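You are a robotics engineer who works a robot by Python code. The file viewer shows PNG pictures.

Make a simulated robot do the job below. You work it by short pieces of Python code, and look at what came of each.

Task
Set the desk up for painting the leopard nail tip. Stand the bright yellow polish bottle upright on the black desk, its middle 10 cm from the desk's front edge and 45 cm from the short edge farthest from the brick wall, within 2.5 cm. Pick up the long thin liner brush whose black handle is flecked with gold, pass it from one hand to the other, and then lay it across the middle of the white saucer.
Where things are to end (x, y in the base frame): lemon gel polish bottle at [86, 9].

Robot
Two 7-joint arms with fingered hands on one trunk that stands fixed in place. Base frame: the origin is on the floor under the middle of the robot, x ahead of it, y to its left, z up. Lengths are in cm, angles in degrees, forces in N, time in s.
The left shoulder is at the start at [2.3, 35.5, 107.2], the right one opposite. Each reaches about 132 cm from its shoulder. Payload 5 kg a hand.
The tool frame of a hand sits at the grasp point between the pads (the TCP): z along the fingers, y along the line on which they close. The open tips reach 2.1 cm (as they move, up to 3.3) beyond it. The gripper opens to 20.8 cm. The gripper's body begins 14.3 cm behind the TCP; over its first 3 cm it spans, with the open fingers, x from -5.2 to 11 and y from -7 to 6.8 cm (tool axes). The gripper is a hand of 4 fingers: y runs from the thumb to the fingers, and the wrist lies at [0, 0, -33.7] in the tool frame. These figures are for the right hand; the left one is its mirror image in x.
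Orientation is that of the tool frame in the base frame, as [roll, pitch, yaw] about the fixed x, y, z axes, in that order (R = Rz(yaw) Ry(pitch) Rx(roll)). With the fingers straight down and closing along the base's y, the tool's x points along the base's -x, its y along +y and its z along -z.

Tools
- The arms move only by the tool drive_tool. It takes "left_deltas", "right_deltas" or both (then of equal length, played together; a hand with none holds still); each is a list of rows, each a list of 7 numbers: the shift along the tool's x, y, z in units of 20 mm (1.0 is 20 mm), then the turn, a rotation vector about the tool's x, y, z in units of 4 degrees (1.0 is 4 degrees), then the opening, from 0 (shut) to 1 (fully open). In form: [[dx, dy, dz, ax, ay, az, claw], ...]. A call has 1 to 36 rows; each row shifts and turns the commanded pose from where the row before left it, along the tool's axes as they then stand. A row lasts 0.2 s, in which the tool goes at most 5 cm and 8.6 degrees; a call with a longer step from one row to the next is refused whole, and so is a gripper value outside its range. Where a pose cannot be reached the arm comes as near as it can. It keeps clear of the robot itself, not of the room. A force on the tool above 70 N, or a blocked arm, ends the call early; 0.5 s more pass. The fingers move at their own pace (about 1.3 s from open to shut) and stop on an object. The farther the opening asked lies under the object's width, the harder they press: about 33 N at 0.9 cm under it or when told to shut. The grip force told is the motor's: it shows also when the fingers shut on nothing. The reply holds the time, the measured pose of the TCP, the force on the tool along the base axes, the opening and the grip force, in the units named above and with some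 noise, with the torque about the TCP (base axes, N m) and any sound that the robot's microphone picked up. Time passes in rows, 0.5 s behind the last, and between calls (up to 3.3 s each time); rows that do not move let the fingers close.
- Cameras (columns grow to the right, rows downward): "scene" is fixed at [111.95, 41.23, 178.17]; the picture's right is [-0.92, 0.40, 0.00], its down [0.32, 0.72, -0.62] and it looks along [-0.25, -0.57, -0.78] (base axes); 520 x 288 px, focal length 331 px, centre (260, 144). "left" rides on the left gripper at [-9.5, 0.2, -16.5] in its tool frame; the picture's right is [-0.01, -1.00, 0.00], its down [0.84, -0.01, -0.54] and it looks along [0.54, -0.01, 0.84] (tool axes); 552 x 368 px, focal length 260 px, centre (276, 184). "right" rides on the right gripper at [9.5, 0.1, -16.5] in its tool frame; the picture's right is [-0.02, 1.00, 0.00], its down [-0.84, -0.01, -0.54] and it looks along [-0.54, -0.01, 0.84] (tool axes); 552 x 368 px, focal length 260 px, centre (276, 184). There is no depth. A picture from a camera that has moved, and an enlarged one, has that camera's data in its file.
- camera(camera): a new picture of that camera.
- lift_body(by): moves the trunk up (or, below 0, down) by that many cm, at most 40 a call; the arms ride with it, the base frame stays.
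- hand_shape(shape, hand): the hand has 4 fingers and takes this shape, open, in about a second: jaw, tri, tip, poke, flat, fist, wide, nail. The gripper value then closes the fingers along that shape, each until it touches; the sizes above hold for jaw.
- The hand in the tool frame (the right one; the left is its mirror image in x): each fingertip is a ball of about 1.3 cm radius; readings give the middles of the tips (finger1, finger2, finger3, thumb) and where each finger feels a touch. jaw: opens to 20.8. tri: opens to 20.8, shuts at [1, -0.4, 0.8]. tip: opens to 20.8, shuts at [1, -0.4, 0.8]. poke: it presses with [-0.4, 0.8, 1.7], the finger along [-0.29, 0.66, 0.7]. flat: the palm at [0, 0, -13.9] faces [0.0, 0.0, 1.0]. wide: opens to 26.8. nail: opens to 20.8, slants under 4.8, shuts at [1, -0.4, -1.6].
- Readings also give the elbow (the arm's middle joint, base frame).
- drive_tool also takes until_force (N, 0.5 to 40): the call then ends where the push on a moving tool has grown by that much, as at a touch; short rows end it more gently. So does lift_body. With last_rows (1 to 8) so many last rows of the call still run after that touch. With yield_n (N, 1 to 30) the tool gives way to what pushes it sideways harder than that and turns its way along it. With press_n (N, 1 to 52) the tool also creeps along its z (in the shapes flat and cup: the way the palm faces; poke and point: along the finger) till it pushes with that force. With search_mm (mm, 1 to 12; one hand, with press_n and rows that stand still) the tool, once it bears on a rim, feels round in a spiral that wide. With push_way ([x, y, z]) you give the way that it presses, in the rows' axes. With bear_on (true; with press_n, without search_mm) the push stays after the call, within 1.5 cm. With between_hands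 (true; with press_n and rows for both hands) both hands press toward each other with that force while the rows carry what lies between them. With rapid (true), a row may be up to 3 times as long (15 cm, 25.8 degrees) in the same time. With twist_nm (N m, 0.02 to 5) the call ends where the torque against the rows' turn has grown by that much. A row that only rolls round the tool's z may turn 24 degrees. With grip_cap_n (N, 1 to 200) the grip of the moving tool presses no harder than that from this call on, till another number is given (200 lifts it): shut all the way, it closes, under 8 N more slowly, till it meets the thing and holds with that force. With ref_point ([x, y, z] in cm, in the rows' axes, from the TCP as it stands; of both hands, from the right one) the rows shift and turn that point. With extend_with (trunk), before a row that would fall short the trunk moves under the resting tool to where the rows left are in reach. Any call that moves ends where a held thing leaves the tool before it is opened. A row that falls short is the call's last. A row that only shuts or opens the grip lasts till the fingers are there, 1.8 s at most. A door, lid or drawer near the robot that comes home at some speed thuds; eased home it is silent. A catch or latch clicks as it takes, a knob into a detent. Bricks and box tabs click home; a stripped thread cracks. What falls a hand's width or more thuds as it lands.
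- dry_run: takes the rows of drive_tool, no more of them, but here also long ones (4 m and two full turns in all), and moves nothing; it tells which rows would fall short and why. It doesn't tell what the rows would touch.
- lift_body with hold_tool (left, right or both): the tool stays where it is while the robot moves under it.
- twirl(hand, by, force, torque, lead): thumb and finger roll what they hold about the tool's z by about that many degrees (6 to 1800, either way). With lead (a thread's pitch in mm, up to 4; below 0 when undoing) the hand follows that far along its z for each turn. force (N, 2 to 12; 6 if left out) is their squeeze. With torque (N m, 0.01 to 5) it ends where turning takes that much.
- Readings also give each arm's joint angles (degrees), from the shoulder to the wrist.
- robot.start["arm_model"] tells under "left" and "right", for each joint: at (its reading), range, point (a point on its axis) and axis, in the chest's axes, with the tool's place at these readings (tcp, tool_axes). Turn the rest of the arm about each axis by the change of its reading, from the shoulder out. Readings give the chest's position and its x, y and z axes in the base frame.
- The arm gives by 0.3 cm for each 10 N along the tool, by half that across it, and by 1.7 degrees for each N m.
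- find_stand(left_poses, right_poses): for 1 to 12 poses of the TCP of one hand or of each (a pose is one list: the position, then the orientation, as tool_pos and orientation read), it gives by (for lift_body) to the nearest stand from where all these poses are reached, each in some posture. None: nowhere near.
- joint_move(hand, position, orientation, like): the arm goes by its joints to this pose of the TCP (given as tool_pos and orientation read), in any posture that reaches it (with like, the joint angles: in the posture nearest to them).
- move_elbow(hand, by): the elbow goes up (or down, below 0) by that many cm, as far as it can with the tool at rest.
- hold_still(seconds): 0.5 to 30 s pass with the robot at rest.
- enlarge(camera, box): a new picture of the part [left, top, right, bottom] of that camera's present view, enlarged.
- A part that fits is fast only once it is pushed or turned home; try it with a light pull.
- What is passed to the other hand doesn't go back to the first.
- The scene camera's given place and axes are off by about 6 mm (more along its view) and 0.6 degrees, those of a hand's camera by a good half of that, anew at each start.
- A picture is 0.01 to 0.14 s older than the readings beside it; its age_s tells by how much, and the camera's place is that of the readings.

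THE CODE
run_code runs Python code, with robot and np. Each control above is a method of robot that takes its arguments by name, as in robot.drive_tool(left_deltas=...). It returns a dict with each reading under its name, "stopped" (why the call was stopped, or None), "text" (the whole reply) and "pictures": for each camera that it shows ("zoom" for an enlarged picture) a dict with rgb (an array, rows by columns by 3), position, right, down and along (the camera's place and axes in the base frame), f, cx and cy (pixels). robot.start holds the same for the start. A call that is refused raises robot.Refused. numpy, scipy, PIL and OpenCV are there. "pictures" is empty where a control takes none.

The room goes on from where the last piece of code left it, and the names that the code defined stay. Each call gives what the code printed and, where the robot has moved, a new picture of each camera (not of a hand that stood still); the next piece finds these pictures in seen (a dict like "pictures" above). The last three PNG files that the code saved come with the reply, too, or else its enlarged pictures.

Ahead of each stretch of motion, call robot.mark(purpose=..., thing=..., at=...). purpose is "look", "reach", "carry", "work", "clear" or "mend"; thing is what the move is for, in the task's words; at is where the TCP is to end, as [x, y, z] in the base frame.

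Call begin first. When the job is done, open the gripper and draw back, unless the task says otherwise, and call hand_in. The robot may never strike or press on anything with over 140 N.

Request:
begin()

```text
The code runs in /workdir/runs/start0.
time_s: 0.0
left_tool_pos: [63.56, 22.74, 111.75]
left_orientation: [-180.0, 0.0, 172.8]
left_wrist_force: [-0.2, -0.2, 0.4]
left_moment: [0.01, -0.01, 0.01]
left_opening: 20.77
left_grasp_force: 0.0
left_shape: jaw
left_fingertips: [[-2.83, 11.74, 0.81], [2.89, 11.74, 0.74], [2.92, -11.65, 0.89], [-2.91, -11.7, 0.77]]
left_joint angles: [111.7, 32.7, -74.3, 92.4, -69.3, 115.2, -30.4]
left_elbow: [43.88, 60.32, 124.34]
right_tool_pos: [48.65, -29.9, 117.4]
right_orientation: [180.0, 0.0, 172.8]
right_wrist_force: [0.2, -0.4, 0.4]
right_moment: [-0.03, -0.02, 0.02]
right_opening: 20.78
right_grasp_force: 0.0
right_shape: jaw
right_fingertips: [[2.89, 11.62, 0.89], [-2.86, 11.57, 0.9], [-2.87, -11.63, 0.93], [2.91, -11.75, 0.85]]
right_joint angles: [-10.7, 146.7, 42.3, 107.2, -32.1, 88.0, 141.7]
right_elbow: [13.75, -61.26, 149.64]
trunk travel left (down, up): [-45.0, 17.1]
chest position: [0.3, -0.02, 107.06]
chest axes: [[0.9999, 0.0, -0.0123], [0.0, 1.0, 0.0], [0.0123, 0.0, 0.9999]]
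at 0 s; pictures: scene, right, left
```

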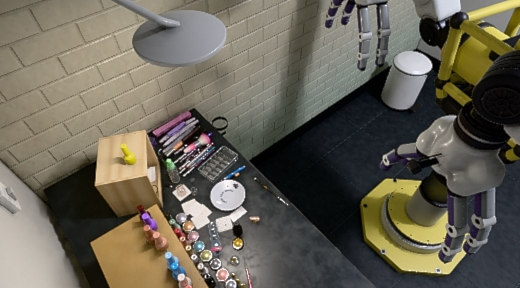

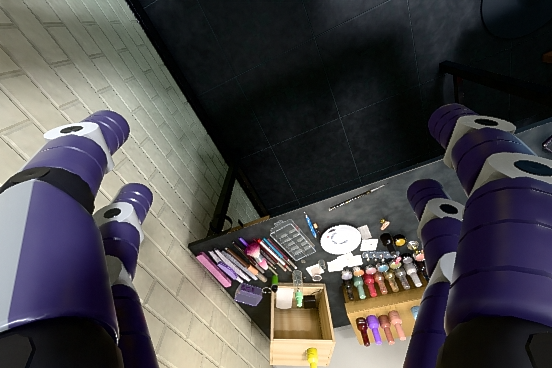

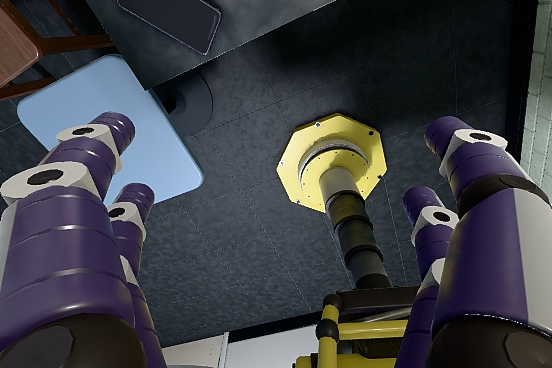

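```python
import numpy as np, json
from PIL import Image
S=robot.start
for k,v in S.items():
    if k not in('pictures','text'): print(k,v)
for k,p in S['pictures'].items():
    print(k,{a:(np.round(b,4).tolist() if a!='rgb' else b.shape) for a,b in p.items() if not isinstance(b,str)})
    Image.fromarray(p['rgb']).resize((p['rgb'].shape[1]*3,p['rgb'].shape[0]*3),Image.LANCZOS).save(f'start_{k}.png')
```

```text
stopped None
time_s 0.0
left_tool_pos [63.56, 22.74, 111.75]
left_orientation [-180.0, 0.0, 172.8]
left_wrist_force [-0.2, -0.2, 0.4]
left_moment [0.01, -0.01, 0.01]
left_opening 20.77
left_grasp_force 0.0
left_shape jaw
left_fingertips [[-2.83, 11.74, 0.81], [2.89, 11.74, 0.74], [2.92, -11.65, 0.89], [-2.91, -11.7, 0.77]]
left_joint angles [111.7, 32.7, -74.3, 92.4, -69.3, 115.2, -30.4]
left_elbow [43.88, 60.32, 124.34]
right_tool_pos [48.65, -29.9, 117.4]
right_orientation [180.0, 0.0, 172.8]
right_wrist_force [0.2, -0.4, 0.4]
right_moment [-0.03, -0.02, 0.02]
right_opening 20.78
right_grasp_force 0.0
right_shape jaw
right_fingertips [[2.89, 11.62, 0.89], [-2.86, 11.57, 0.9], [-2.87, -11.63, 0.93], [2.91, -11.75, 0.85]]
right_joint angles [-10.7, 146.7, 42.3, 107.2, -32.1, 88.0, 141.7]
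right_elbow [13.75, -61.26, 149.64]
trunk travel left (down, up) [-45.0, 17.1]
chest position [0.3, -0.02, 107.06]
chest axes [[0.9999, 0.0, -0.0123], [0.0, 1.0, 0.0], [0.0123, 0.0, 0.9999]]
arm_model {'left': {'at': [111.67, 32.74, -74.32, 92.39, -69.35, 115.16, -30.4], 'range': [[-66.0, 170.0], [-23.0, 147.0], [-147.0, 147.0], [2.0, 144.0], [-164.0, 164.0], [-115.0, 115.0], [-172.0, 172.0]], 'point': [[2.0, 26.86, 0.0], [2.0, 35.53, 0.0], [13.95, 43.8, 4.75], [43.26, 60.08, 17.48], [51.51, 49.44, 25.18], [62.75, 22.84, 38.93], [62.81, 22.84, 33.43]], 'axis': [[0.0, -1.0, 0.0], [-0.3693, 0.0, 0.9293], [-0.7817, -0.5408, -0.3106], [0.4914, -0.2273, -0.8407], [-0.3512, 0.8317, -0.4301], [0.9191, 0.3939, 0.0112], [-0.0125, 0.0007, 0.9999]], 'slides': [False, False, False, False, False, False, False], 'tcp': [63.17, 22.82, 5.22], 'tool_axes': [[-0.992, 0.1255, -0.0124], [0.1255, 0.9921, 0.0009], [0.0125, -0.0007, -0.9999]]}, 'right': {'at': [-10.66, 146.68, 42.31, 107.21, -32.09, 87.97, 141.69], 'range': [[-66.0, 170.0], [-23.0, 147.0], [-147.0, 147.0], [2.0, 144.0], [-164.0, 164.0], [-115.0, 115.0], [-172.0, 172.0]], 'point': [[2.0, -26.86, 0.0], [2.0, -35.53, 0.0], [4.37, -43.93, 12.55], [12.83, -61.44, 42.69], [25.0, -52.24, 45.45], [47.84, -29.85, 44.6], [47.9, -29.85, 39.1]], 'axis': [[0.0, -1.0, 0.0], [-0.9827, 0.0, 0.185], [0.1546, -0.5494, 0.8211], [-0.5863, 0.6179, 0.5238], [0.7138, 0.6998, -0.0265], [-0.7002, 0.7139, -0.0085], [0.0124, 0.0002, -0.9999]], 'slides': [False, False, False, False, False, False, False], 'tcp': [48.25, -29.85, 10.89], 'tool_axes': [[-0.9919, 0.1261, -0.0122], [0.1261, 0.992, 0.0018], [0.0124, 0.0002, -0.9999]]}}
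scene {'position': [111.95, 41.23, 178.17], 'right': [-0.9153, 0.4028, 0.0], 'down': [0.316, 0.718, -0.6202], 'along': [-0.2498, -0.5676, -0.7845], 'f': 330.9, 'cx': 260.0, 'cy': 144.0, 'age_s': 0.065, 'rgb': (288, 520, 3)}
right {'position': [39.35, -28.54, 134.16], 'right': [0.141, 0.99, -0.0], 'down': [0.8347, -0.1188, 0.5376], 'along': [0.5323, -0.0759, -0.8432], 'f': 259.8, 'cx': 276.0, 'cy': 184.0, 'age_s': 0.037, 'rgb': (368, 552, 3)}
left {'position': [72.97, 22.01, 128.16], 'right': [-0.1111, -0.9938, 0.0001], 'down': [-0.8371, 0.0936, 0.5391], 'along': [-0.5357, 0.0598, -0.8423], 'f': 259.8, 'cx': 276.0, 'cy': 184.0, 'age_s': 0.05, 'rgb': (368, 552, 3)}
at 0 s; pictures: start_scene.png, start_right.png, start_left.png
```

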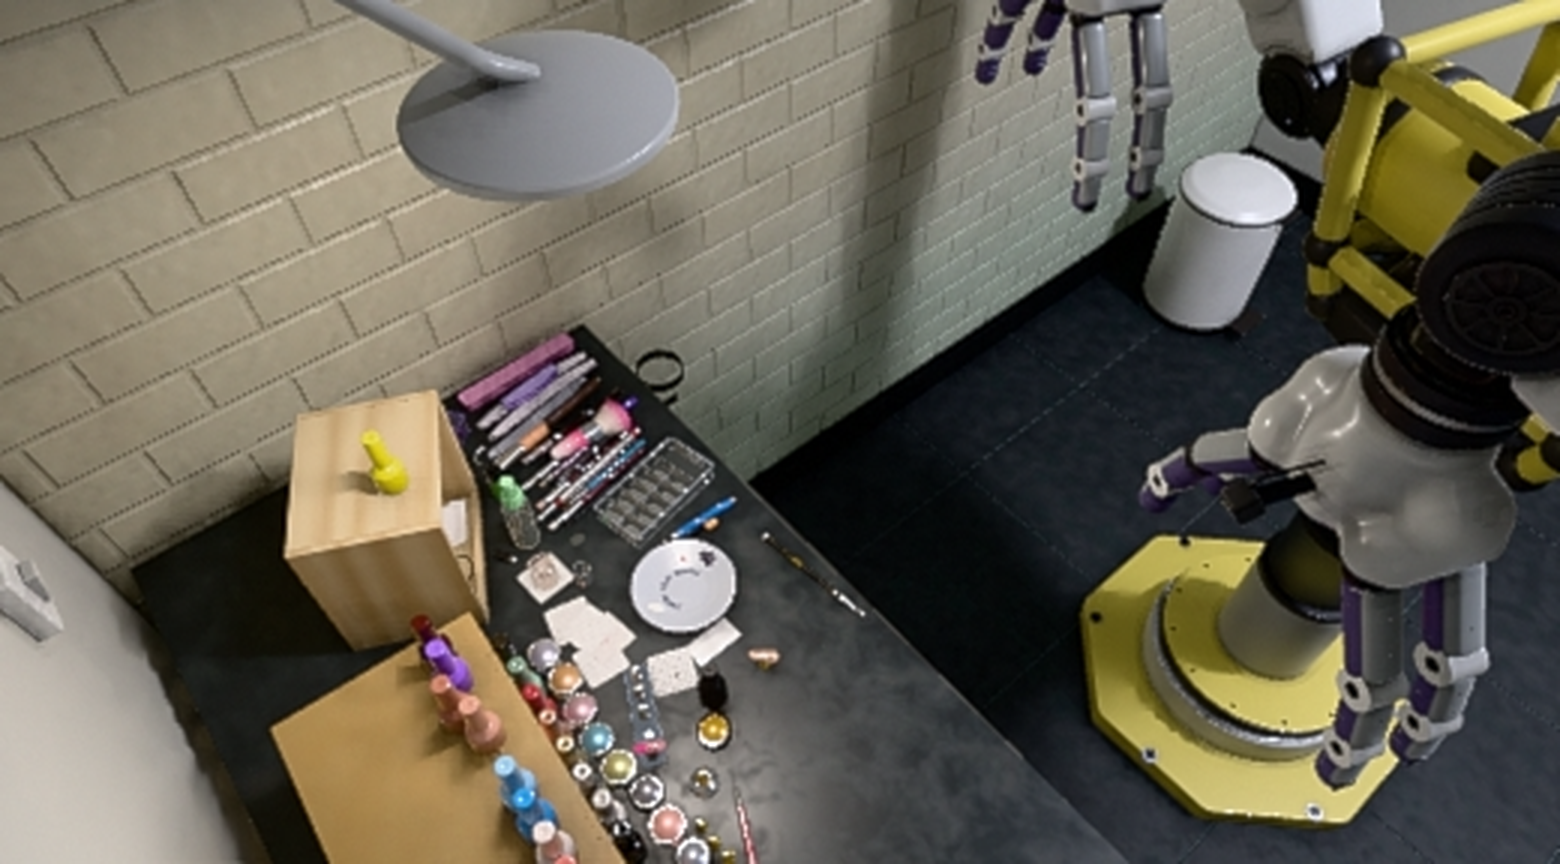

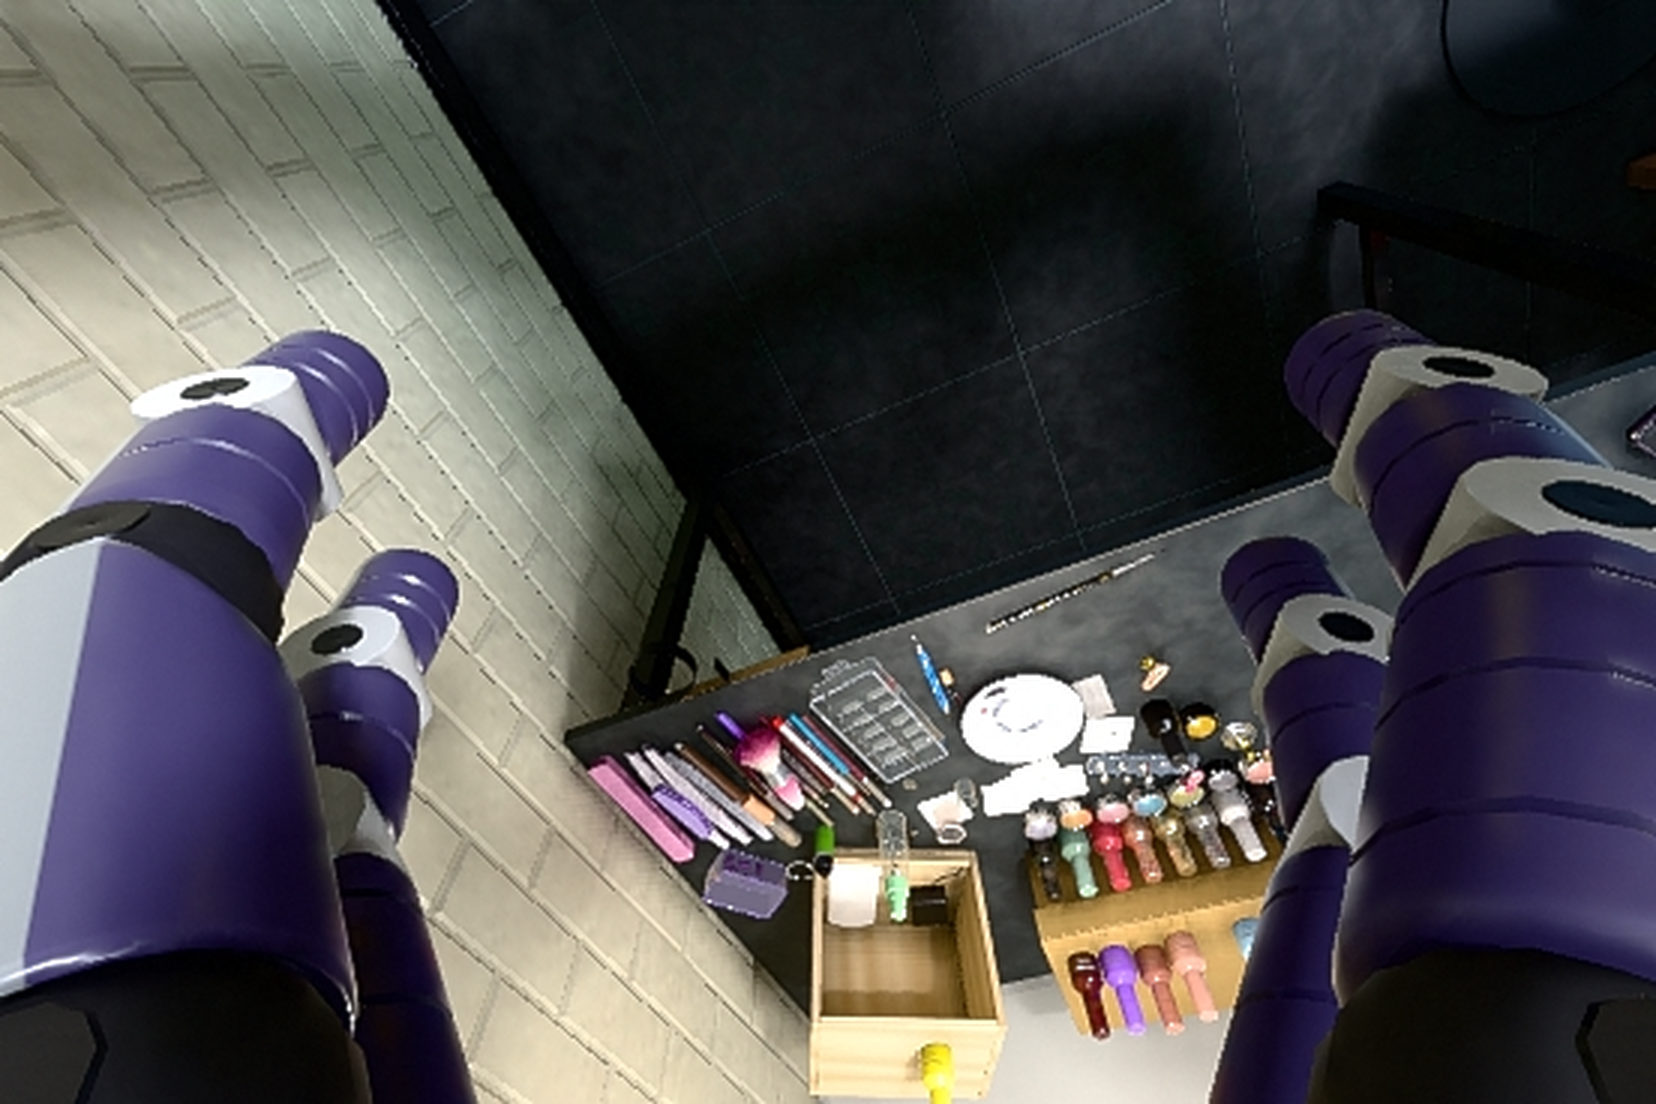

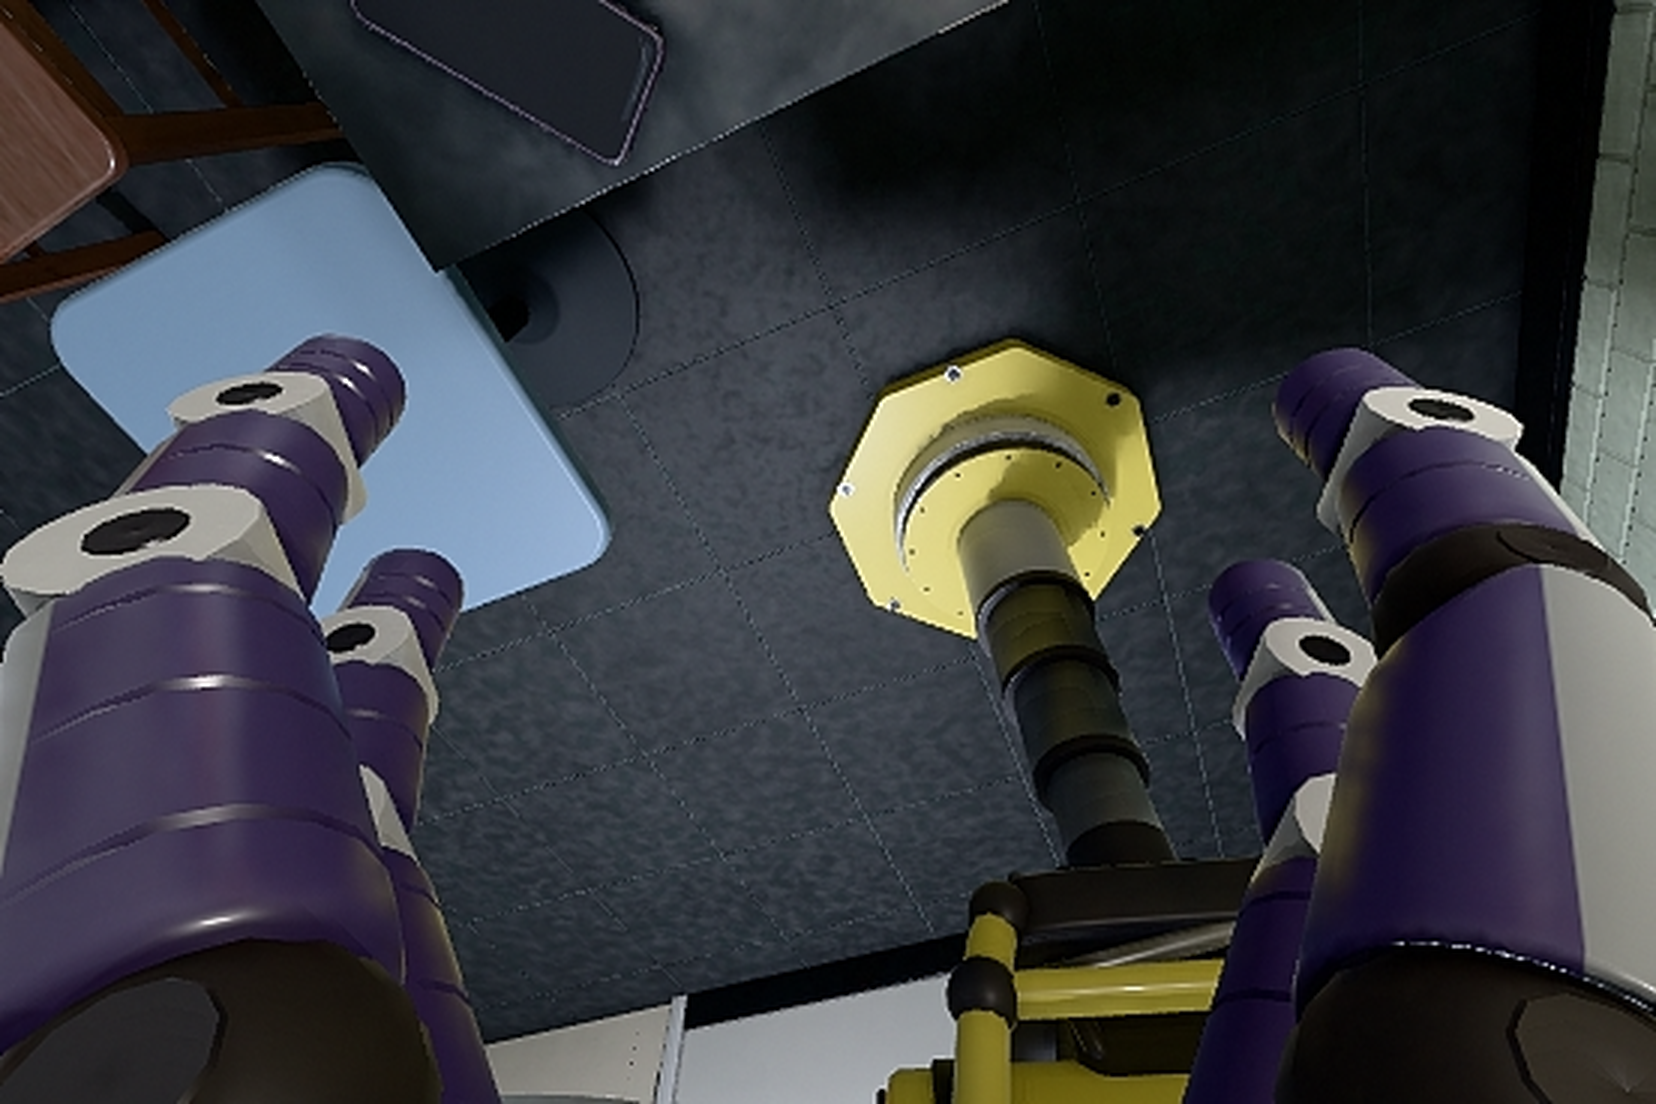

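```python
Z={}
def zoom(cam,box,name):
    r=robot.enlarge(camera=cam,box=box); p=r['pictures']['zoom']; Z[name]=p
    Image.fromarray(p['rgb']).save(name+'.png')
    print(name,p['rgb'].shape,p['f'],p['cx'],p['cy'])
    return p
zoom('scene',[85,120,185,220],'s_box')
zoom('scene',[200,150,300,230],'s_brush')
zoom('right',[300,170,400,260],'r_brush')
```

```text
s_box (288, 520, 3) 953.1 620.0 69.1
s_brush (288, 520, 3) 1191.4 296.0 -21.6
r_brush (368, 552, 3) 1062.2 -26.6 57.2
at 0 s; pictures: s_box.png, s_brush.png, r_brush.png
```

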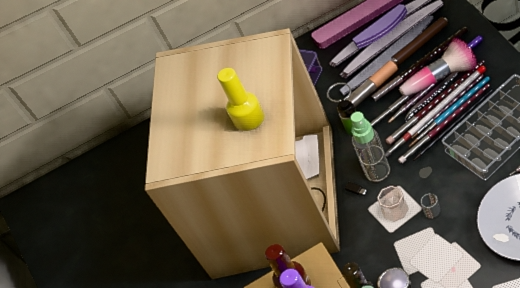

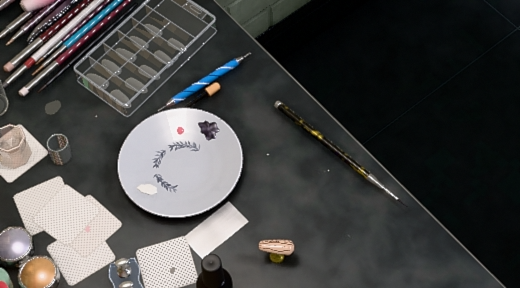

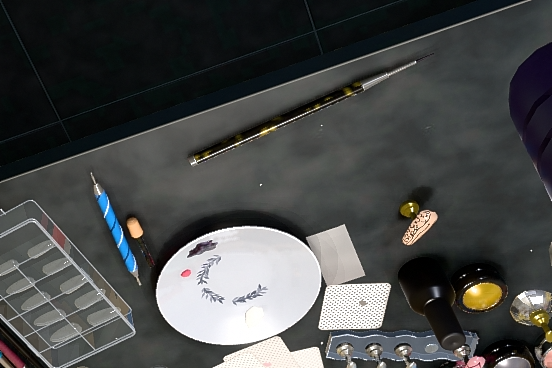

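```python
def zoom(cam,box,name,scale=2):
    r=robot.enlarge(camera=cam,box=box); p=r['pictures']['zoom']; Z[name]=p
    im=Image.fromarray(p['rgb']); im.resize((im.width*scale,im.height*scale),Image.LANCZOS).save(name+'.png')
    print(name,p['rgb'].shape,p['f'],p['cx'],p['cy'])
    return p
zoom('scene',[90,130,176,178],'s_bot')
zoom('right',[262,306,354,368],'r_bot')
zoom('scene',[206,168,296,218],'s_br2')
```

```text
s_bot (288, 520, 3) 1985.7 1022.0 84.0
r_bot (368, 552, 3) 1541.9 86.1 -724.1
s_br2 (288, 520, 3) 1906.3 311.8 -138.2
at 0 s; pictures: s_bot.png, r_bot.png, s_br2.png
```

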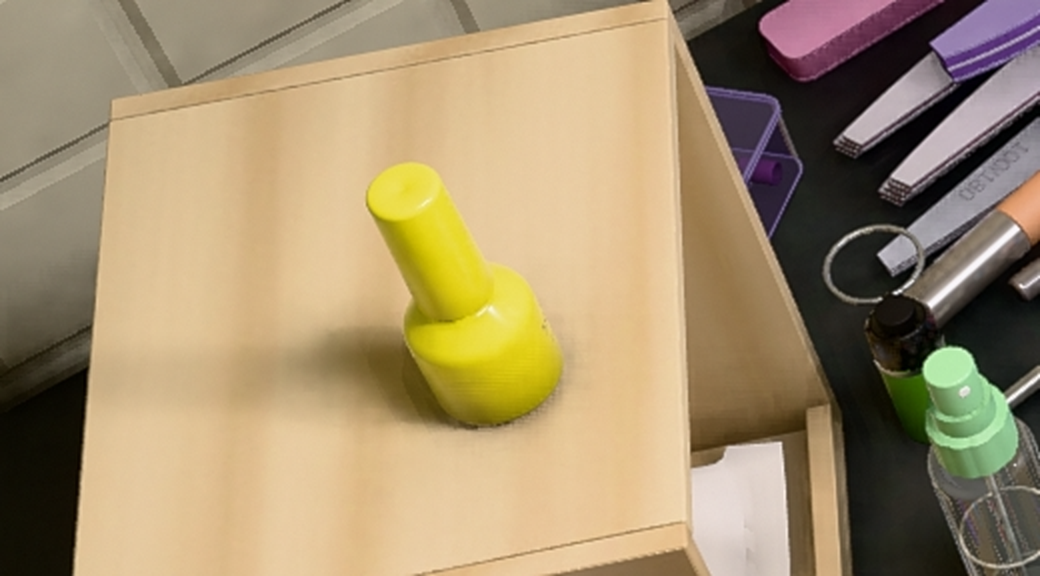

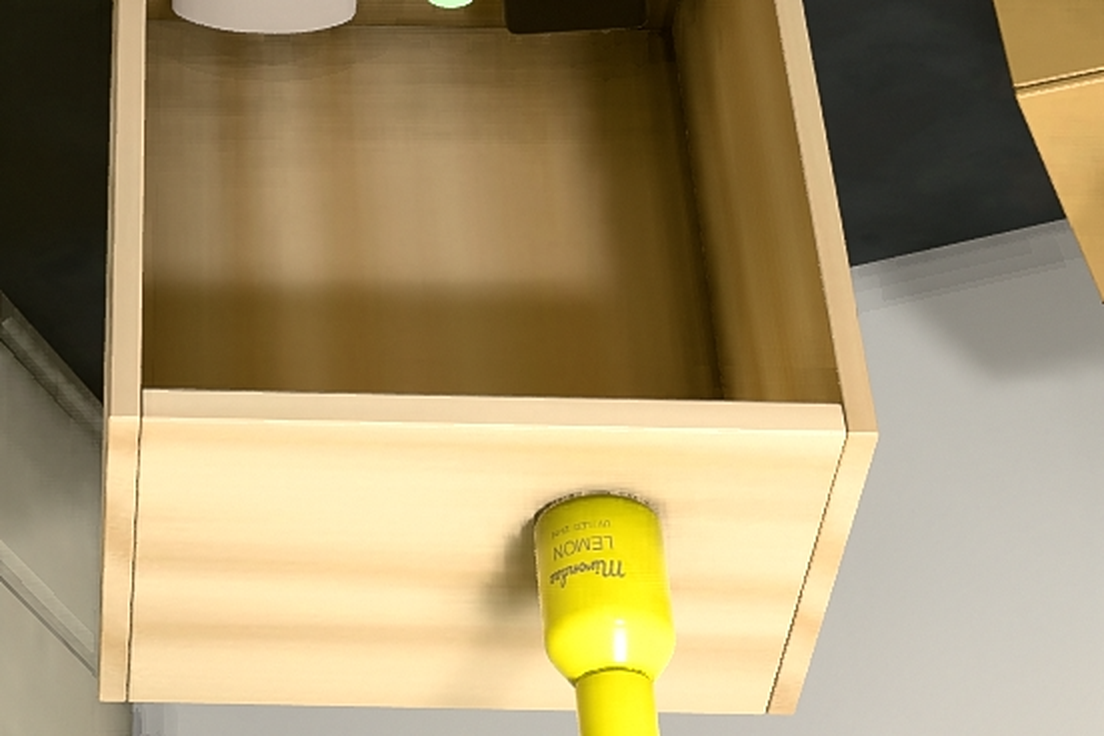

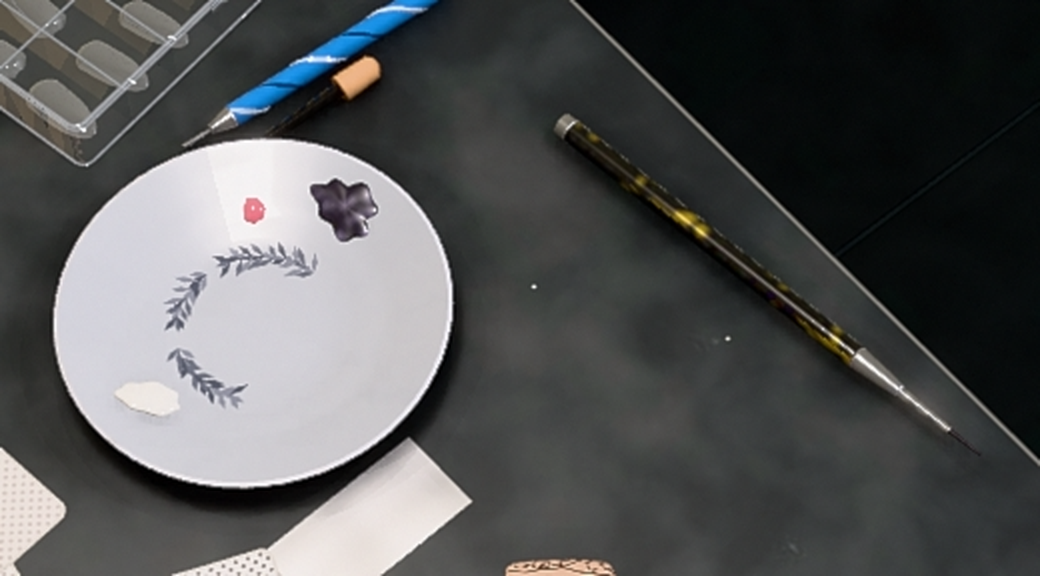

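```python
zoom('right',[310,180,410,260],'r_br2')
zoom('right',[170,200,350,330],'r_wall')
zoom('scene',[60,0,300,135],'s_lamp')
```

```text
r_br2 (368, 552, 3) 1194.9 -110.4 18.4
r_wall (368, 552, 3) 735.3 321.3 -45.3
s_lamp (288, 520, 3) 706.0 430.7 307.2
at 0 s; pictures: r_br2.png, r_wall.png, s_lamp.png
```

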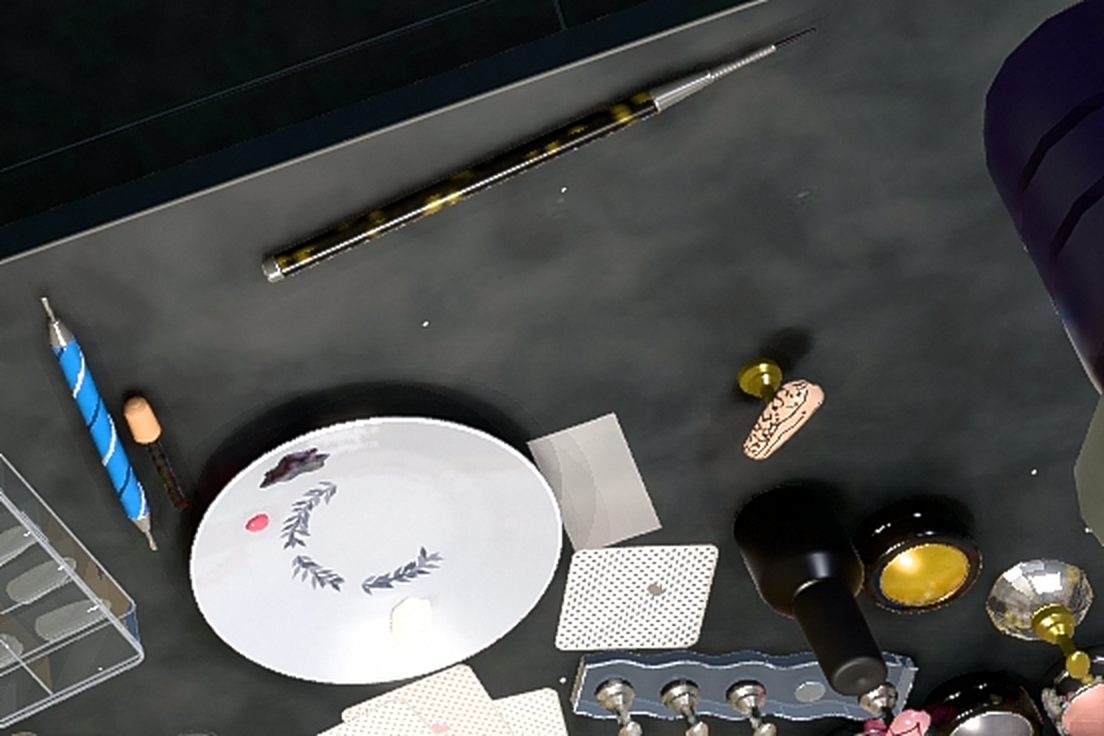

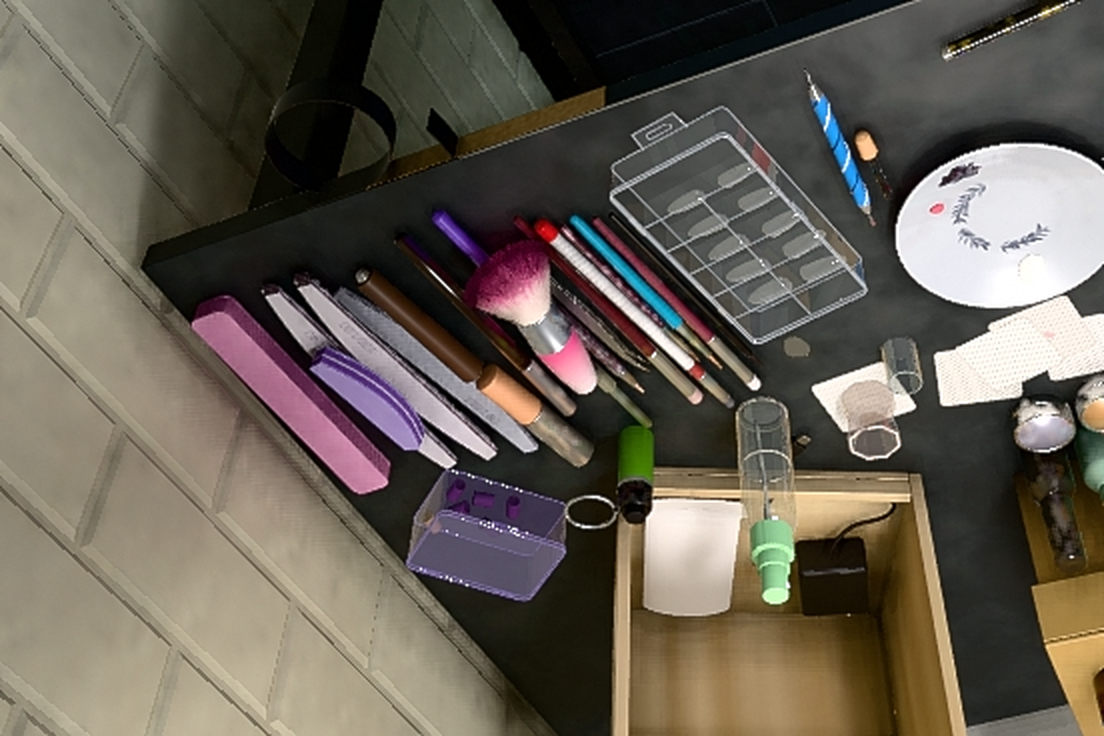

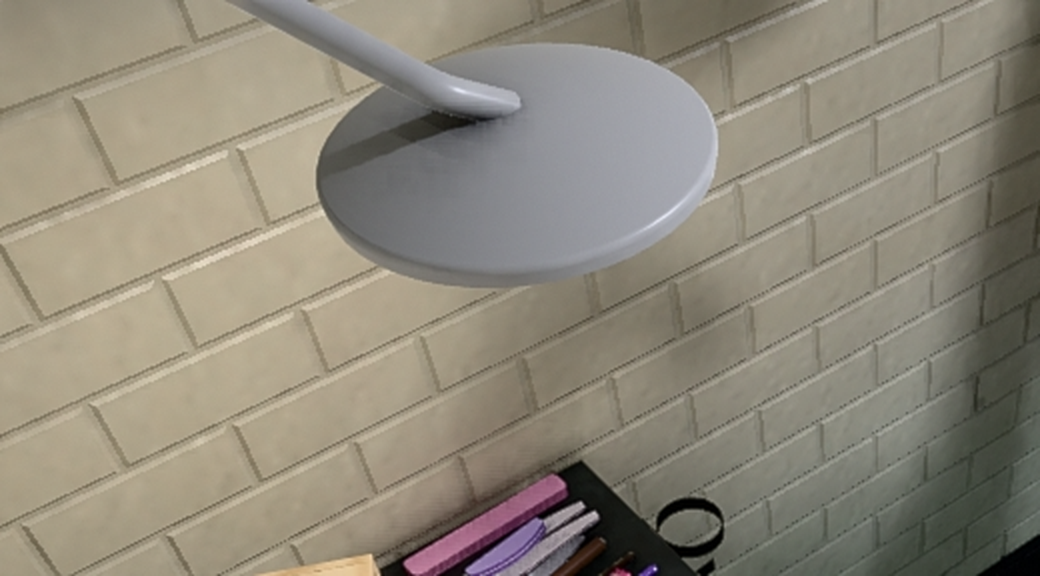

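```python
for k in ('scene','right','left'): Z[k]=S['pictures'][k]
def ray(name,u,v,s=2):
    p=Z[name]; u=(u+0.5)/s-0.5; v=(v+0.5)/s-0.5
    # pixel centre convention uncertain
    d=np.array(p['along'])+np.array(p['right'])*(u+0.5-p['cx'])/p['f']+np.array(p['down'])*(v+0.5-p['cy'])/p['f']
    return np.array(p['position'],float),d/np.linalg.norm(d)
def tri(*rs):
    A=np.zeros((3,3));b=np.zeros(3)
    for o,d in rs:
        M=np.eye(3)-np.outer(d,d);A+=M;b+=M@o
    x=np.linalg.solve(A,b)
    return x,[float(np.linalg.norm(np.cross(x-o,d))) for o,d in rs]
def onz(r,z):
    o,d=r; return o+d*(z-o[2])/d[2]
def proj(name,P,s=2):
    p=Z[name]; d=np.array(P,float)-np.array(p['position'])
    w=d@np.array(p['along'])
    return np.array([p['cx']+p['f']*(d@np.array(p['right']))/w,p['cy']+p['f']*(d@np.array(p['down']))/w])*s-0.5
np.set_printoptions(precision=2,suppress=True,linewidth=160)
pts={'butt':(('s_br2',562,124),('r_br2',268,269)),
'ferr':(('s_br2',856,358),('r_br2',656,100)),
'ferr_end':(('s_br2',949,430),('r_br2',775,46)),
'tip':(('s_br2',981,456),('r_br2',816,29)),
'speck1':(('s_br2',534,287),('r_br2',425,324)),
'speck2':(('s_br2',728,339),('r_br2',564,189)),
'red':(('s_br2',254,210),('r_br2',258,522)),
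'paperc':(('s_br2',410,438),('r_br2',527,442)),
'paperc2':(('s_br2',472,501),('r_br2',614,413)),
'bluetip':(('s_br2',184,146),('r_br2',154,549)),
'corner':(('s_lamp',582,462),('r_wall',143,267)),
'box_fl':(('s_bot',668,2),('r_bot',106,416)),
'box_fr':(('s_bot',688,546),('r_bot',878,434)),
'box_bl':(('s_bot',112,100),('r_bot',100,702)),
'neck':(('s_bot',455,296),('r_bot',614,683)),
}
for k,(a,b) in pts.items():
    x,e=tri(ray(*a),ray(*b)); print(k,x,np.round(e,2))
```

```text
butt [ 87.47 -19.71  74.69] [0.23 0.23]
ferr [82.59 -8.13 74.92] [0.13 0.13]
ferr_end [81.11 -4.78 74.96] [0.12 0.12]
tip [80.64 -3.63 74.98] [0.15 0.15]
speck1 [ 90.58 -14.74  74.47] [0.26 0.26]
speck2 [ 85.81 -10.57  74.5 ] [0.2 0.2]
red [ 97.69 -20.42  75.26] [0.3 0.3]
paperc [ 96.05 -11.4   74.56] [0.26 0.26]
paperc2 [95.13 -8.65 74.63] [0.23 0.23]
bluetip [ 98.85 -23.87  74.8 ] [0.35 0.35]
corner [ 97.07 -65.15  73.72] [0.71 0.71]
box_fl [118.08 -41.03  94.26] [0.55 0.55]
box_fr [121.29 -22.28  94.6 ] [0.37 0.37]
box_bl [132.71 -43.47  94.39] [0.53 0.53]
neck [124.69 -29.45  98.2 ] [0.43 0.43]
at 0 s; pictures: none, as the robot has not moved
```

```python
zd=74.5
c_far=onz(ray('left',437,271,3),zd); e1=onz(ray('left',1005,1,3),zd); e2=onz(ray('left',258,0,3),zd)
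print('far corner',c_far,'front pt',e1,'short pt',e2)
f1=onz(ray('r_br2',0,262),zd); f2=onz(ray('r_br2',768,1),zd); print(f1,f2)
f3=onz(ray('s_br2',572,0),zd); f4=onz(ray('s_br2',1039,464),zd); print(f3,f4)
cw=onz(ray('r_wall',143,267),zd); print('wall corner',cw, onz(ray('s_lamp',582,462),zd))
ud=(cw-c_far); L=np.linalg.norm(ud); ud/=L; nd=np.array([-ud[1],ud[0],0]); print(L,ud,nd)
print('target',c_far+45*ud+10*nd)
# bottle
for z in (101,101.5,102,102.5,103): print('cap top',z,onz(ray('s_bot',404,192),z))
print('base front in right',onz(ray('r_bot',596,493),94.4),'base in scene',onz(ray('s_bot',497,372),94.4))
o,d=ray('s_bot',485,345); D=np.linalg.norm(np.array([124.7,-29.5,96])-o)
print('body dia',150/2/Z['s_bot']['f']*D*(d@np.array(Z['s_bot']['along'])), 'cap',78/2/Z['s_bot']['f']*D*(d@np.array(Z['s_bot']['along'])))
print('body dia r',132/2/Z['r_bot']['f']*((np.array([124.7,-29.5,96])-Z['r_bot']['position'])@np.array(Z['r_bot']['along'])))
from scipy.spatial.transform import Rotation as Rot, Slerp
def RPY(o): return Rot.from_euler('xyz',o,degrees=True).as_matrix()
def toRPY(R): return Rot.from_matrix(R).as_euler('xyz',degrees=True)
def Rdir(yaw,pitch):
    # fingers along yaw, pitched down by pitch; tool x on the lower/robot side
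    y,p=np.radians([yaw,pitch]); z=np.array([np.cos(y)*np.cos(p),np.sin(y)*np.cos(p),-np.sin(p)])
    yy=np.array([-np.sin(y),np.cos(y),0]); return np.column_stack([np.cross(yy,z),yy,z])
for th in (30,35,40,45):
    R=Rdir(0,th); P=np.array([124.7,-29.5,97])-R@np.array([1,-0.4,0.8])
    R2=Rdir(20,th); P2=np.array([86,9,77])-R2@np.array([1,-0.4,0.8])
    print(th,robot.find_stand(right_poses=[list(P)+list(toRPY(R)),list(P2)+list(toRPY(R2))])['text'])
```

```text
far corner [63.71 49.14 74.5 ] front pt [74.3 11.8 74.5] short pt [79.01 53.57 74.5 ]
[ 86.34 -28.2   74.5 ] [79.89 -5.01 74.5 ]
[ 85.13 -23.86  74.5 ] [78.93 -2.77 74.5 ]
wall corner [ 96.95 -65.46  74.5 ] [ 97.07 -63.4   74.5 ]
119.32722843241221 [ 0.28 -0.96  0.  ] [0.96 0.28 0.  ]
target [85.85  8.71 74.5 ]
cap top 101 [124.68 -30.18 101.  ]
cap top 101.5 [124.59 -29.71 101.5 ]
cap top 102 [124.51 -29.25 102.  ]
cap top 102.5 [124.43 -28.79 102.5 ]
cap top 103 [124.35 -28.33 103.  ]
base front in right [124.22 -29.68  94.4 ] base in scene [124.56 -29.31  94.4 ]
body dia 3.834930960815087 cap 1.9941640996238454
body dia r 3.32509108632207
30 by: None
35 by: None
40 by: None
45 by: None
at 0 s; pictures: scene
```

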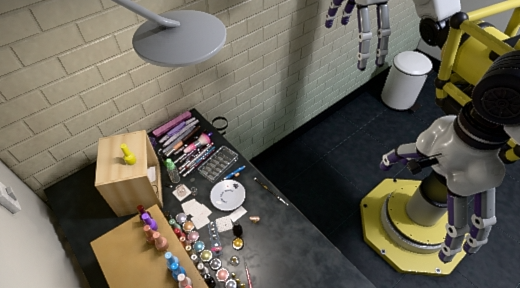

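```python
from scipy.optimize import least_squares
AM=S['arm_model']; st=dict(S)
def fk(hand,q,chest=None,axes=None,all=False):
    m=AM[hand]; R=np.eye(3); t=np.zeros(3); pts=[]
    for i in range(7):
        a=np.array(m['axis'][i]);a=a/np.linalg.norm(a);p=np.array(m['point'][i])
        pts.append(R@p+t)
        Ri=Rot.from_rotvec(a*np.radians(q[i]-m['at'][i])).as_matrix()
        t=R@(p-Ri@p)+t; R=R@Ri
    P=R@np.array(m['tcp'])+t; Rt=R@np.array(m['tool_axes']).T
    C=np.array(st['chest axes']).T; c=np.array(st['chest position'] if chest is None else chest)
    if all: return C@P+c,C@Rt,[C@x+c for x in pts]
    return C@P+c,C@Rt
def ik(hand,P,R,q0,w=0.002,chest=None):
    m=AM[hand]; lo,hi=np.array(m['range']).T
    def f(q):
        p,r=fk(hand,q,chest); return np.r_[p-P,Rot.from_matrix(r@R.T).as_rotvec()*40,w*(q-q0)]
    s=least_squares(f,np.clip(q0,lo+.01,hi-.01),bounds=(lo,hi)); return s.x,np.linalg.norm(s.fun[:6])
print(fk('right',S['right_joint angles']))
q0=np.array(S['right_joint angles'])
for th in (15,25,30,35,40):
  for yaw in (0,):
    R=Rdir(yaw,th); P=np.array([124.6,-29.5,97])-R@np.array([1,-0.4,0.8])
    q,e=ik('right',P,R,q0)
    print(th,yaw,robot.find_stand(right_poses=[list(P)+list(toRPY(R))])['text'],q,round(e,2),fk('right',q,all=True)[2][3])
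    R2=Rdir(20,th); P2=np.array([86,9,77])-R2@np.array([1,-0.4,0.8])
    q,e=ik('right',P2,R2,q)
    print('   place',robot.find_stand(right_poses=[list(P2)+list(toRPY(R2))])['text'],q,round(e,2),fk('right',q,all=True)[2][3])
```

```text
(array([ 48.69, -29.89, 117.32]), array([[-0.99,  0.13, -0.  ],
       [ 0.13,  0.99, -0.  ],
       [ 0.  , -0.  , -1.  ]]))
15 0 by: 0.0 [ -66.    147.     56.6    75.45 -139.44   27.13  172.  ] 11.88 [ 43.91 -60.71 122.73]
   place by: 0.0 [ -66.    147.     61.52  113.86 -143.34   36.9   172.  ] 22.66 [ 43.89 -60.58 123.01]
25 0 by: 0.0 [ -66.    147.     56.96   75.62 -131.74   28.47  167.35] 11.72 [ 43.91 -60.7  122.75]
   place by: 0.0 [ -66.    147.     61.09  113.71 -138.33   36.66  172.  ] 19.75 [ 43.89 -60.59 122.99]
30 0 by: None [ -66.    147.     58.56   74.24 -121.27   29.89  157.27] 12.35 [ 43.9  -60.66 122.84]
   place by: 0.0 [ -66.    147.     60.95  113.75 -135.86   36.79  172.  ] 18.77 [ 43.89 -60.59 122.98]
35 0 by: None [ -66.    147.     60.05   72.88 -112.25   32.01  148.64] 13.2 [ 43.9  -60.61 122.93]
   place by: 0.0 [ -66.    147.     60.86  113.86 -133.38   37.07  172.  ] 18.17 [ 43.89 -60.59 122.97]
40 0 by: None [ -66.    147.     61.39   71.56 -104.74   34.61  141.55] 14.27 [ 43.89 -60.58 123.01]
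   place by: 0.0 [ -66.    147.     60.83  114.02 -130.88   37.48  172.  ] 17.99 [ 43.89 -60.59 122.97]
at 0 s; pictures: scene
```

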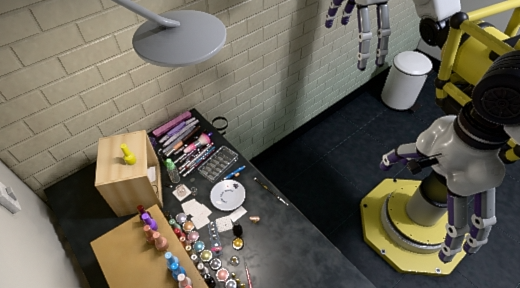

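```python
def zoomg(cam,box,name,scale=2,g=0.5):
    r=robot.enlarge(camera=cam,box=box); p=r['pictures']['zoom']; Z[name]=p
    a=(255*(p['rgb']/255.)**g).astype(np.uint8)
    im=Image.fromarray(a); im.resize((im.width*scale,im.height*scale),Image.LANCZOS).save(name+'.png')
    print(name,p['rgb'].shape,p['f'],p['cx'],p['cy'])
    return p
zoomg('scene',[230,40,460,170],'s_wall')
zoomg('right',[90,0,330,200],'r_wall2')
zoomg('left',[402,0,552,200],'l_wall')
```

```text
s_wall (288, 520, 3) 733.2 71.7 230.4
r_wall2 (368, 552, 3) 478.0 397.4 338.6
l_wall (368, 552, 3) 478.0 44.2 338.6
at 0 s; pictures: s_wall.png, r_wall2.png, l_wall.png
```

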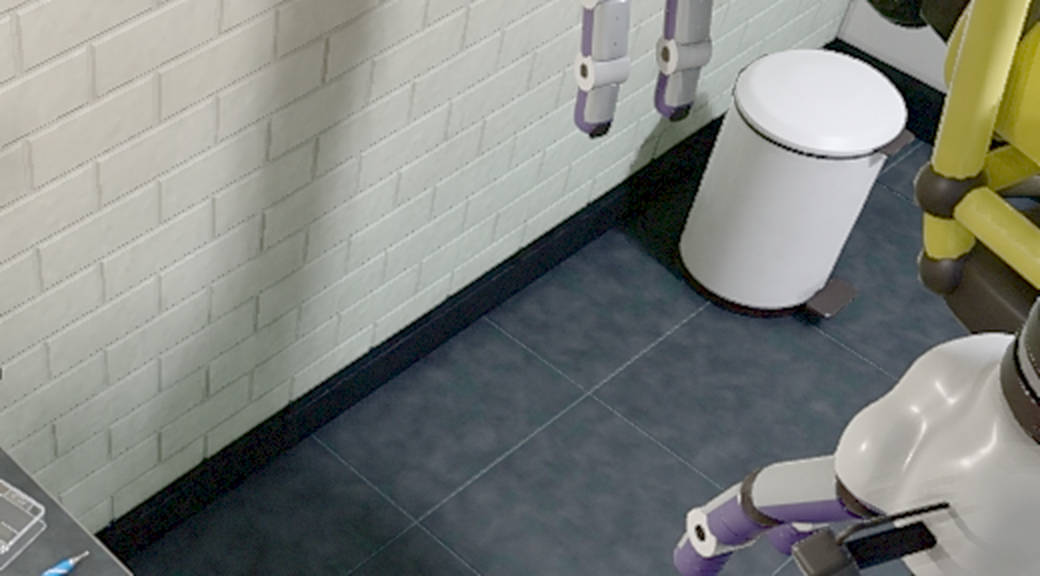

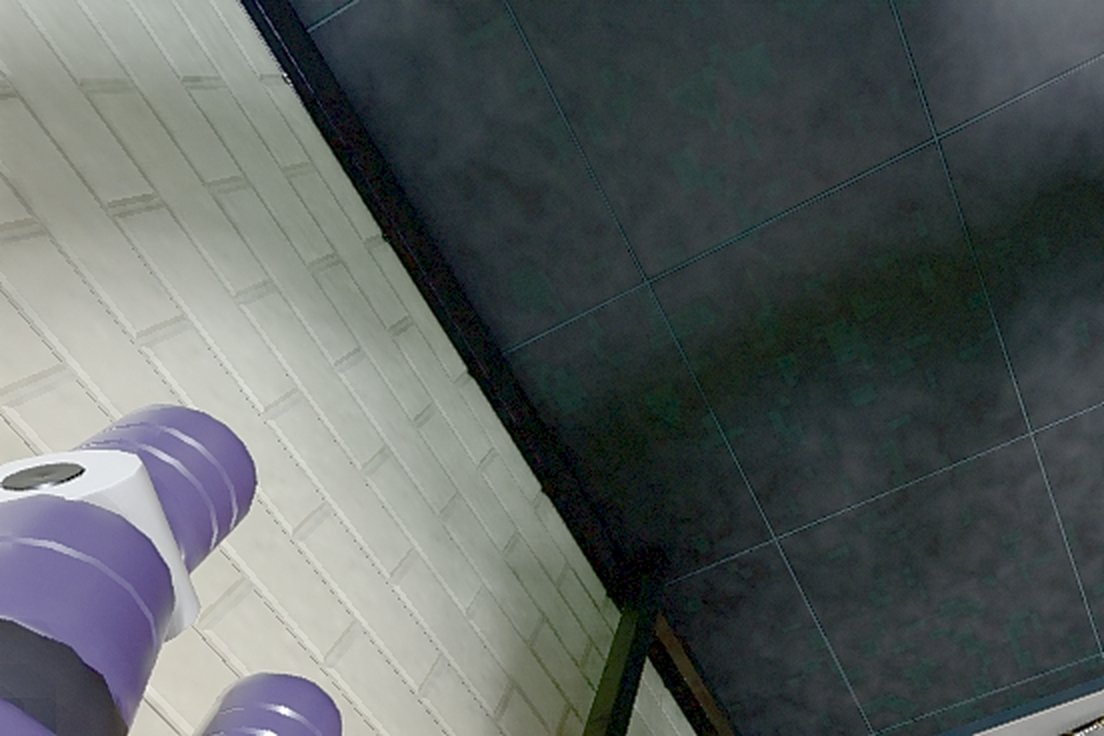

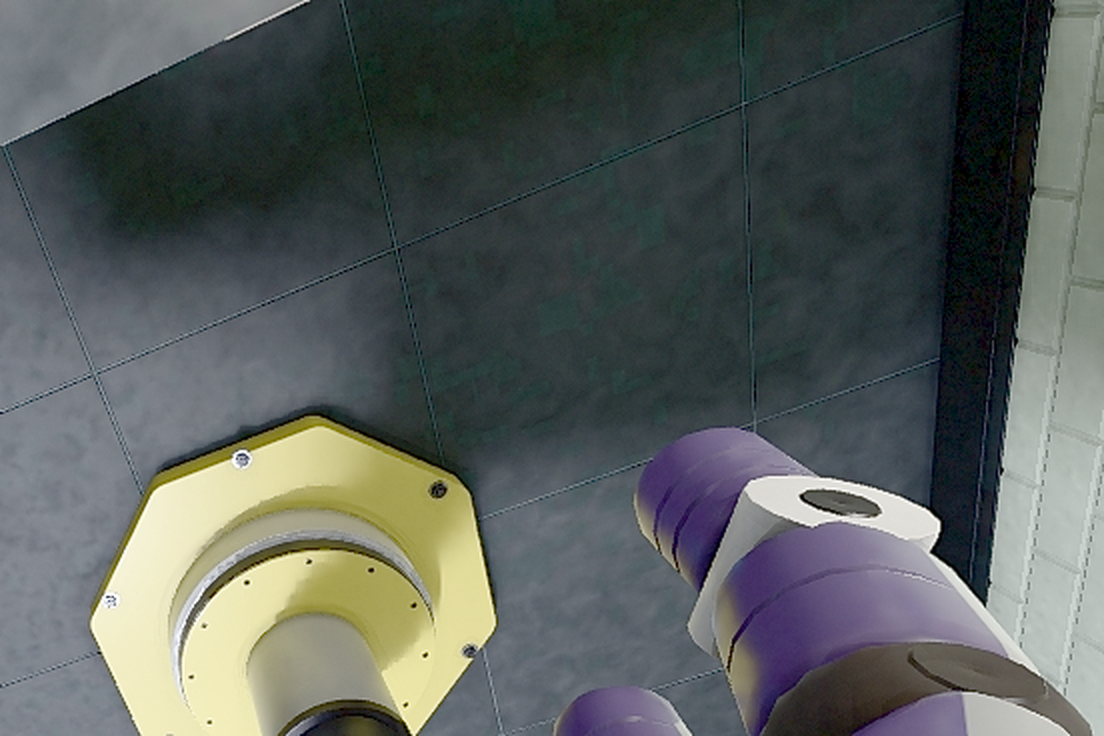

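```python
for a in [('r_wall2',308,30),('r_wall2',504,353),('r_wall2',665,584),('l_wall',963,15),('l_wall',940,360),('s_wall',313,434),('s_wall',483,315),('s_wall',615,228)]:
    p=onz(ray(*a),0); print(a,p,'along desk',(p-c_far)@ud)
for z in (7,8,10):
  print(z,[round((onz(ray(*a),z)-c_far)@ud,1) for a in [('r_wall2',240,0),('r_wall2',620,610),('l_wall',1053,10),('l_wall',986,600),('s_wall',205,458),('s_wall',720,117)]])
print('elbow at j2=90',(np.array([5,-86.5,0])-c_far)@ud)
rng=np.random.default_rng(0)
R=Rdir(0,25); P=np.array([124.6,-29.5,97])-R@np.array([1,-0.4,0.8])
lo,hi=np.array(AM['right']['range']).T
for i in range(25):
    q,e=ik('right',P,R,rng.uniform(lo,hi))
    if e<0.3: print(q,round(e,2),fk('right',q,all=True)[2][3])
for yaw in (-20,-28,-35):
  for th in (0,10,20):
    R=Rdir(yaw,th); P=np.array([124.6,-29.5,97])-R@np.array([-1,-0.4,0.8])
    print(yaw,th,robot.find_stand(left_poses=[list(P)+list(toRPY(R))])['text'])
```

```text
('r_wall2', 308, 30) [ 27.78 -84.03   0.  ] along desk 117.88993368914873
('r_wall2', 504, 353) [ 66.42 -72.55   0.  ] along desk 117.62817626787782
('r_wall2', 665, 584) [104.13 -58.25   0.  ] along desk 114.40018958861569
('l_wall', 963, 15) [ 66.85 -74.44   0.  ] along desk 119.57166694676246
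('l_wall', 940, 360) [ 28.1  -85.58   0.  ] along desk 119.47573416349701
('s_wall', 313, 434) [ 28.64 -81.74   0.  ] along desk 115.9288256080818
('s_wall', 483, 315) [ -9.63 -93.15   0.  ] along desk 116.22939623821117
('s_wall', 615, 228) [ -42.41 -102.      0.  ] along desk 115.60045200175321
7 [np.float64(120.2), np.float64(120.3), np.float64(123.2), np.float64(122.6), np.float64(119.2), np.float64(118.4)]
8 [np.float64(119.8), np.float64(119.8), np.float64(122.4), np.float64(121.8), np.float64(118.6), np.float64(117.9)]
10 [np.float64(119.0), np.float64(119.0), np.float64(120.9), np.float64(120.3), np.float64(117.5), np.float64(116.7)]
elbow at j2=90 113.921320169663
[ 114.26    9.47 -147.     50.48   78.26  -18.89  -16.9 ] 0.0 [ 49.92 -41.93 124.42]
[ 114.26  -18.03  147.     50.46  -86.64  -13.69 -148.61] 0.0 [ 48.53 -21.68 123.8 ]
[ 109.64  -23.    130.65   50.47  -75.66  -20.73 -144.95] 0.0 [ 48.49 -18.22 120.32]
[  74.15    9.75  -33.79   50.47 -164.     53.27  113.14] 0.0 [ 51.66 -42.15  95.59]
[  74.15    9.75  -33.78   50.48 -164.     53.27  113.13] 0.01 [ 51.66 -42.15  95.59]
[ 70.85   2.7  -16.05  50.49   4.9  -54.79 -77.05] 0.0 [ 51.44 -36.93  93.09]
[ 84.8   18.38 -66.84  50.5   34.87 -46.96 -49.69] 0.0 [ 51.63 -48.38 103.42]
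[  96.14   20.08  -94.92   50.47 -130.49   39.07  142.98] 0.0 [ 51.24 -49.57 111.38]
[109.62 -23.   130.59  50.46 104.37  20.77  35.05] 0.0 [ 48.5  -18.22 120.31]
[ 71.13   3.65 -18.26  50.5    6.3  -54.69 -75.75] 0.0 [ 51.47 -37.63  93.3 ]
[ 114.26    9.45 -147.     50.44 -101.61   18.9   162.98] 0.01 [ 49.93 -41.91 124.42]
[ 78.6  -23.    49.36  50.48 145.21  47.01  66.63] 0.0 [ 49.75 -18.23  99.33]
[  78.59  -23.     49.34   50.47  -34.8   -47.   -113.35] 0.0 [ 49.75 -18.22  99.32]
solution.py:74: UserWarning: Gimbal lock detected. Setting third angle to zero since it is not possible to uniquely determine all angles.
-20 0 by: None
-20 10 by: None
-20 20 by: None
-28 0 by: None
-28 10 by: None
-28 20 by: None
-35 0 by: None
-35 10 by: None
-35 20 by: None
at 0 s; pictures: scene
```

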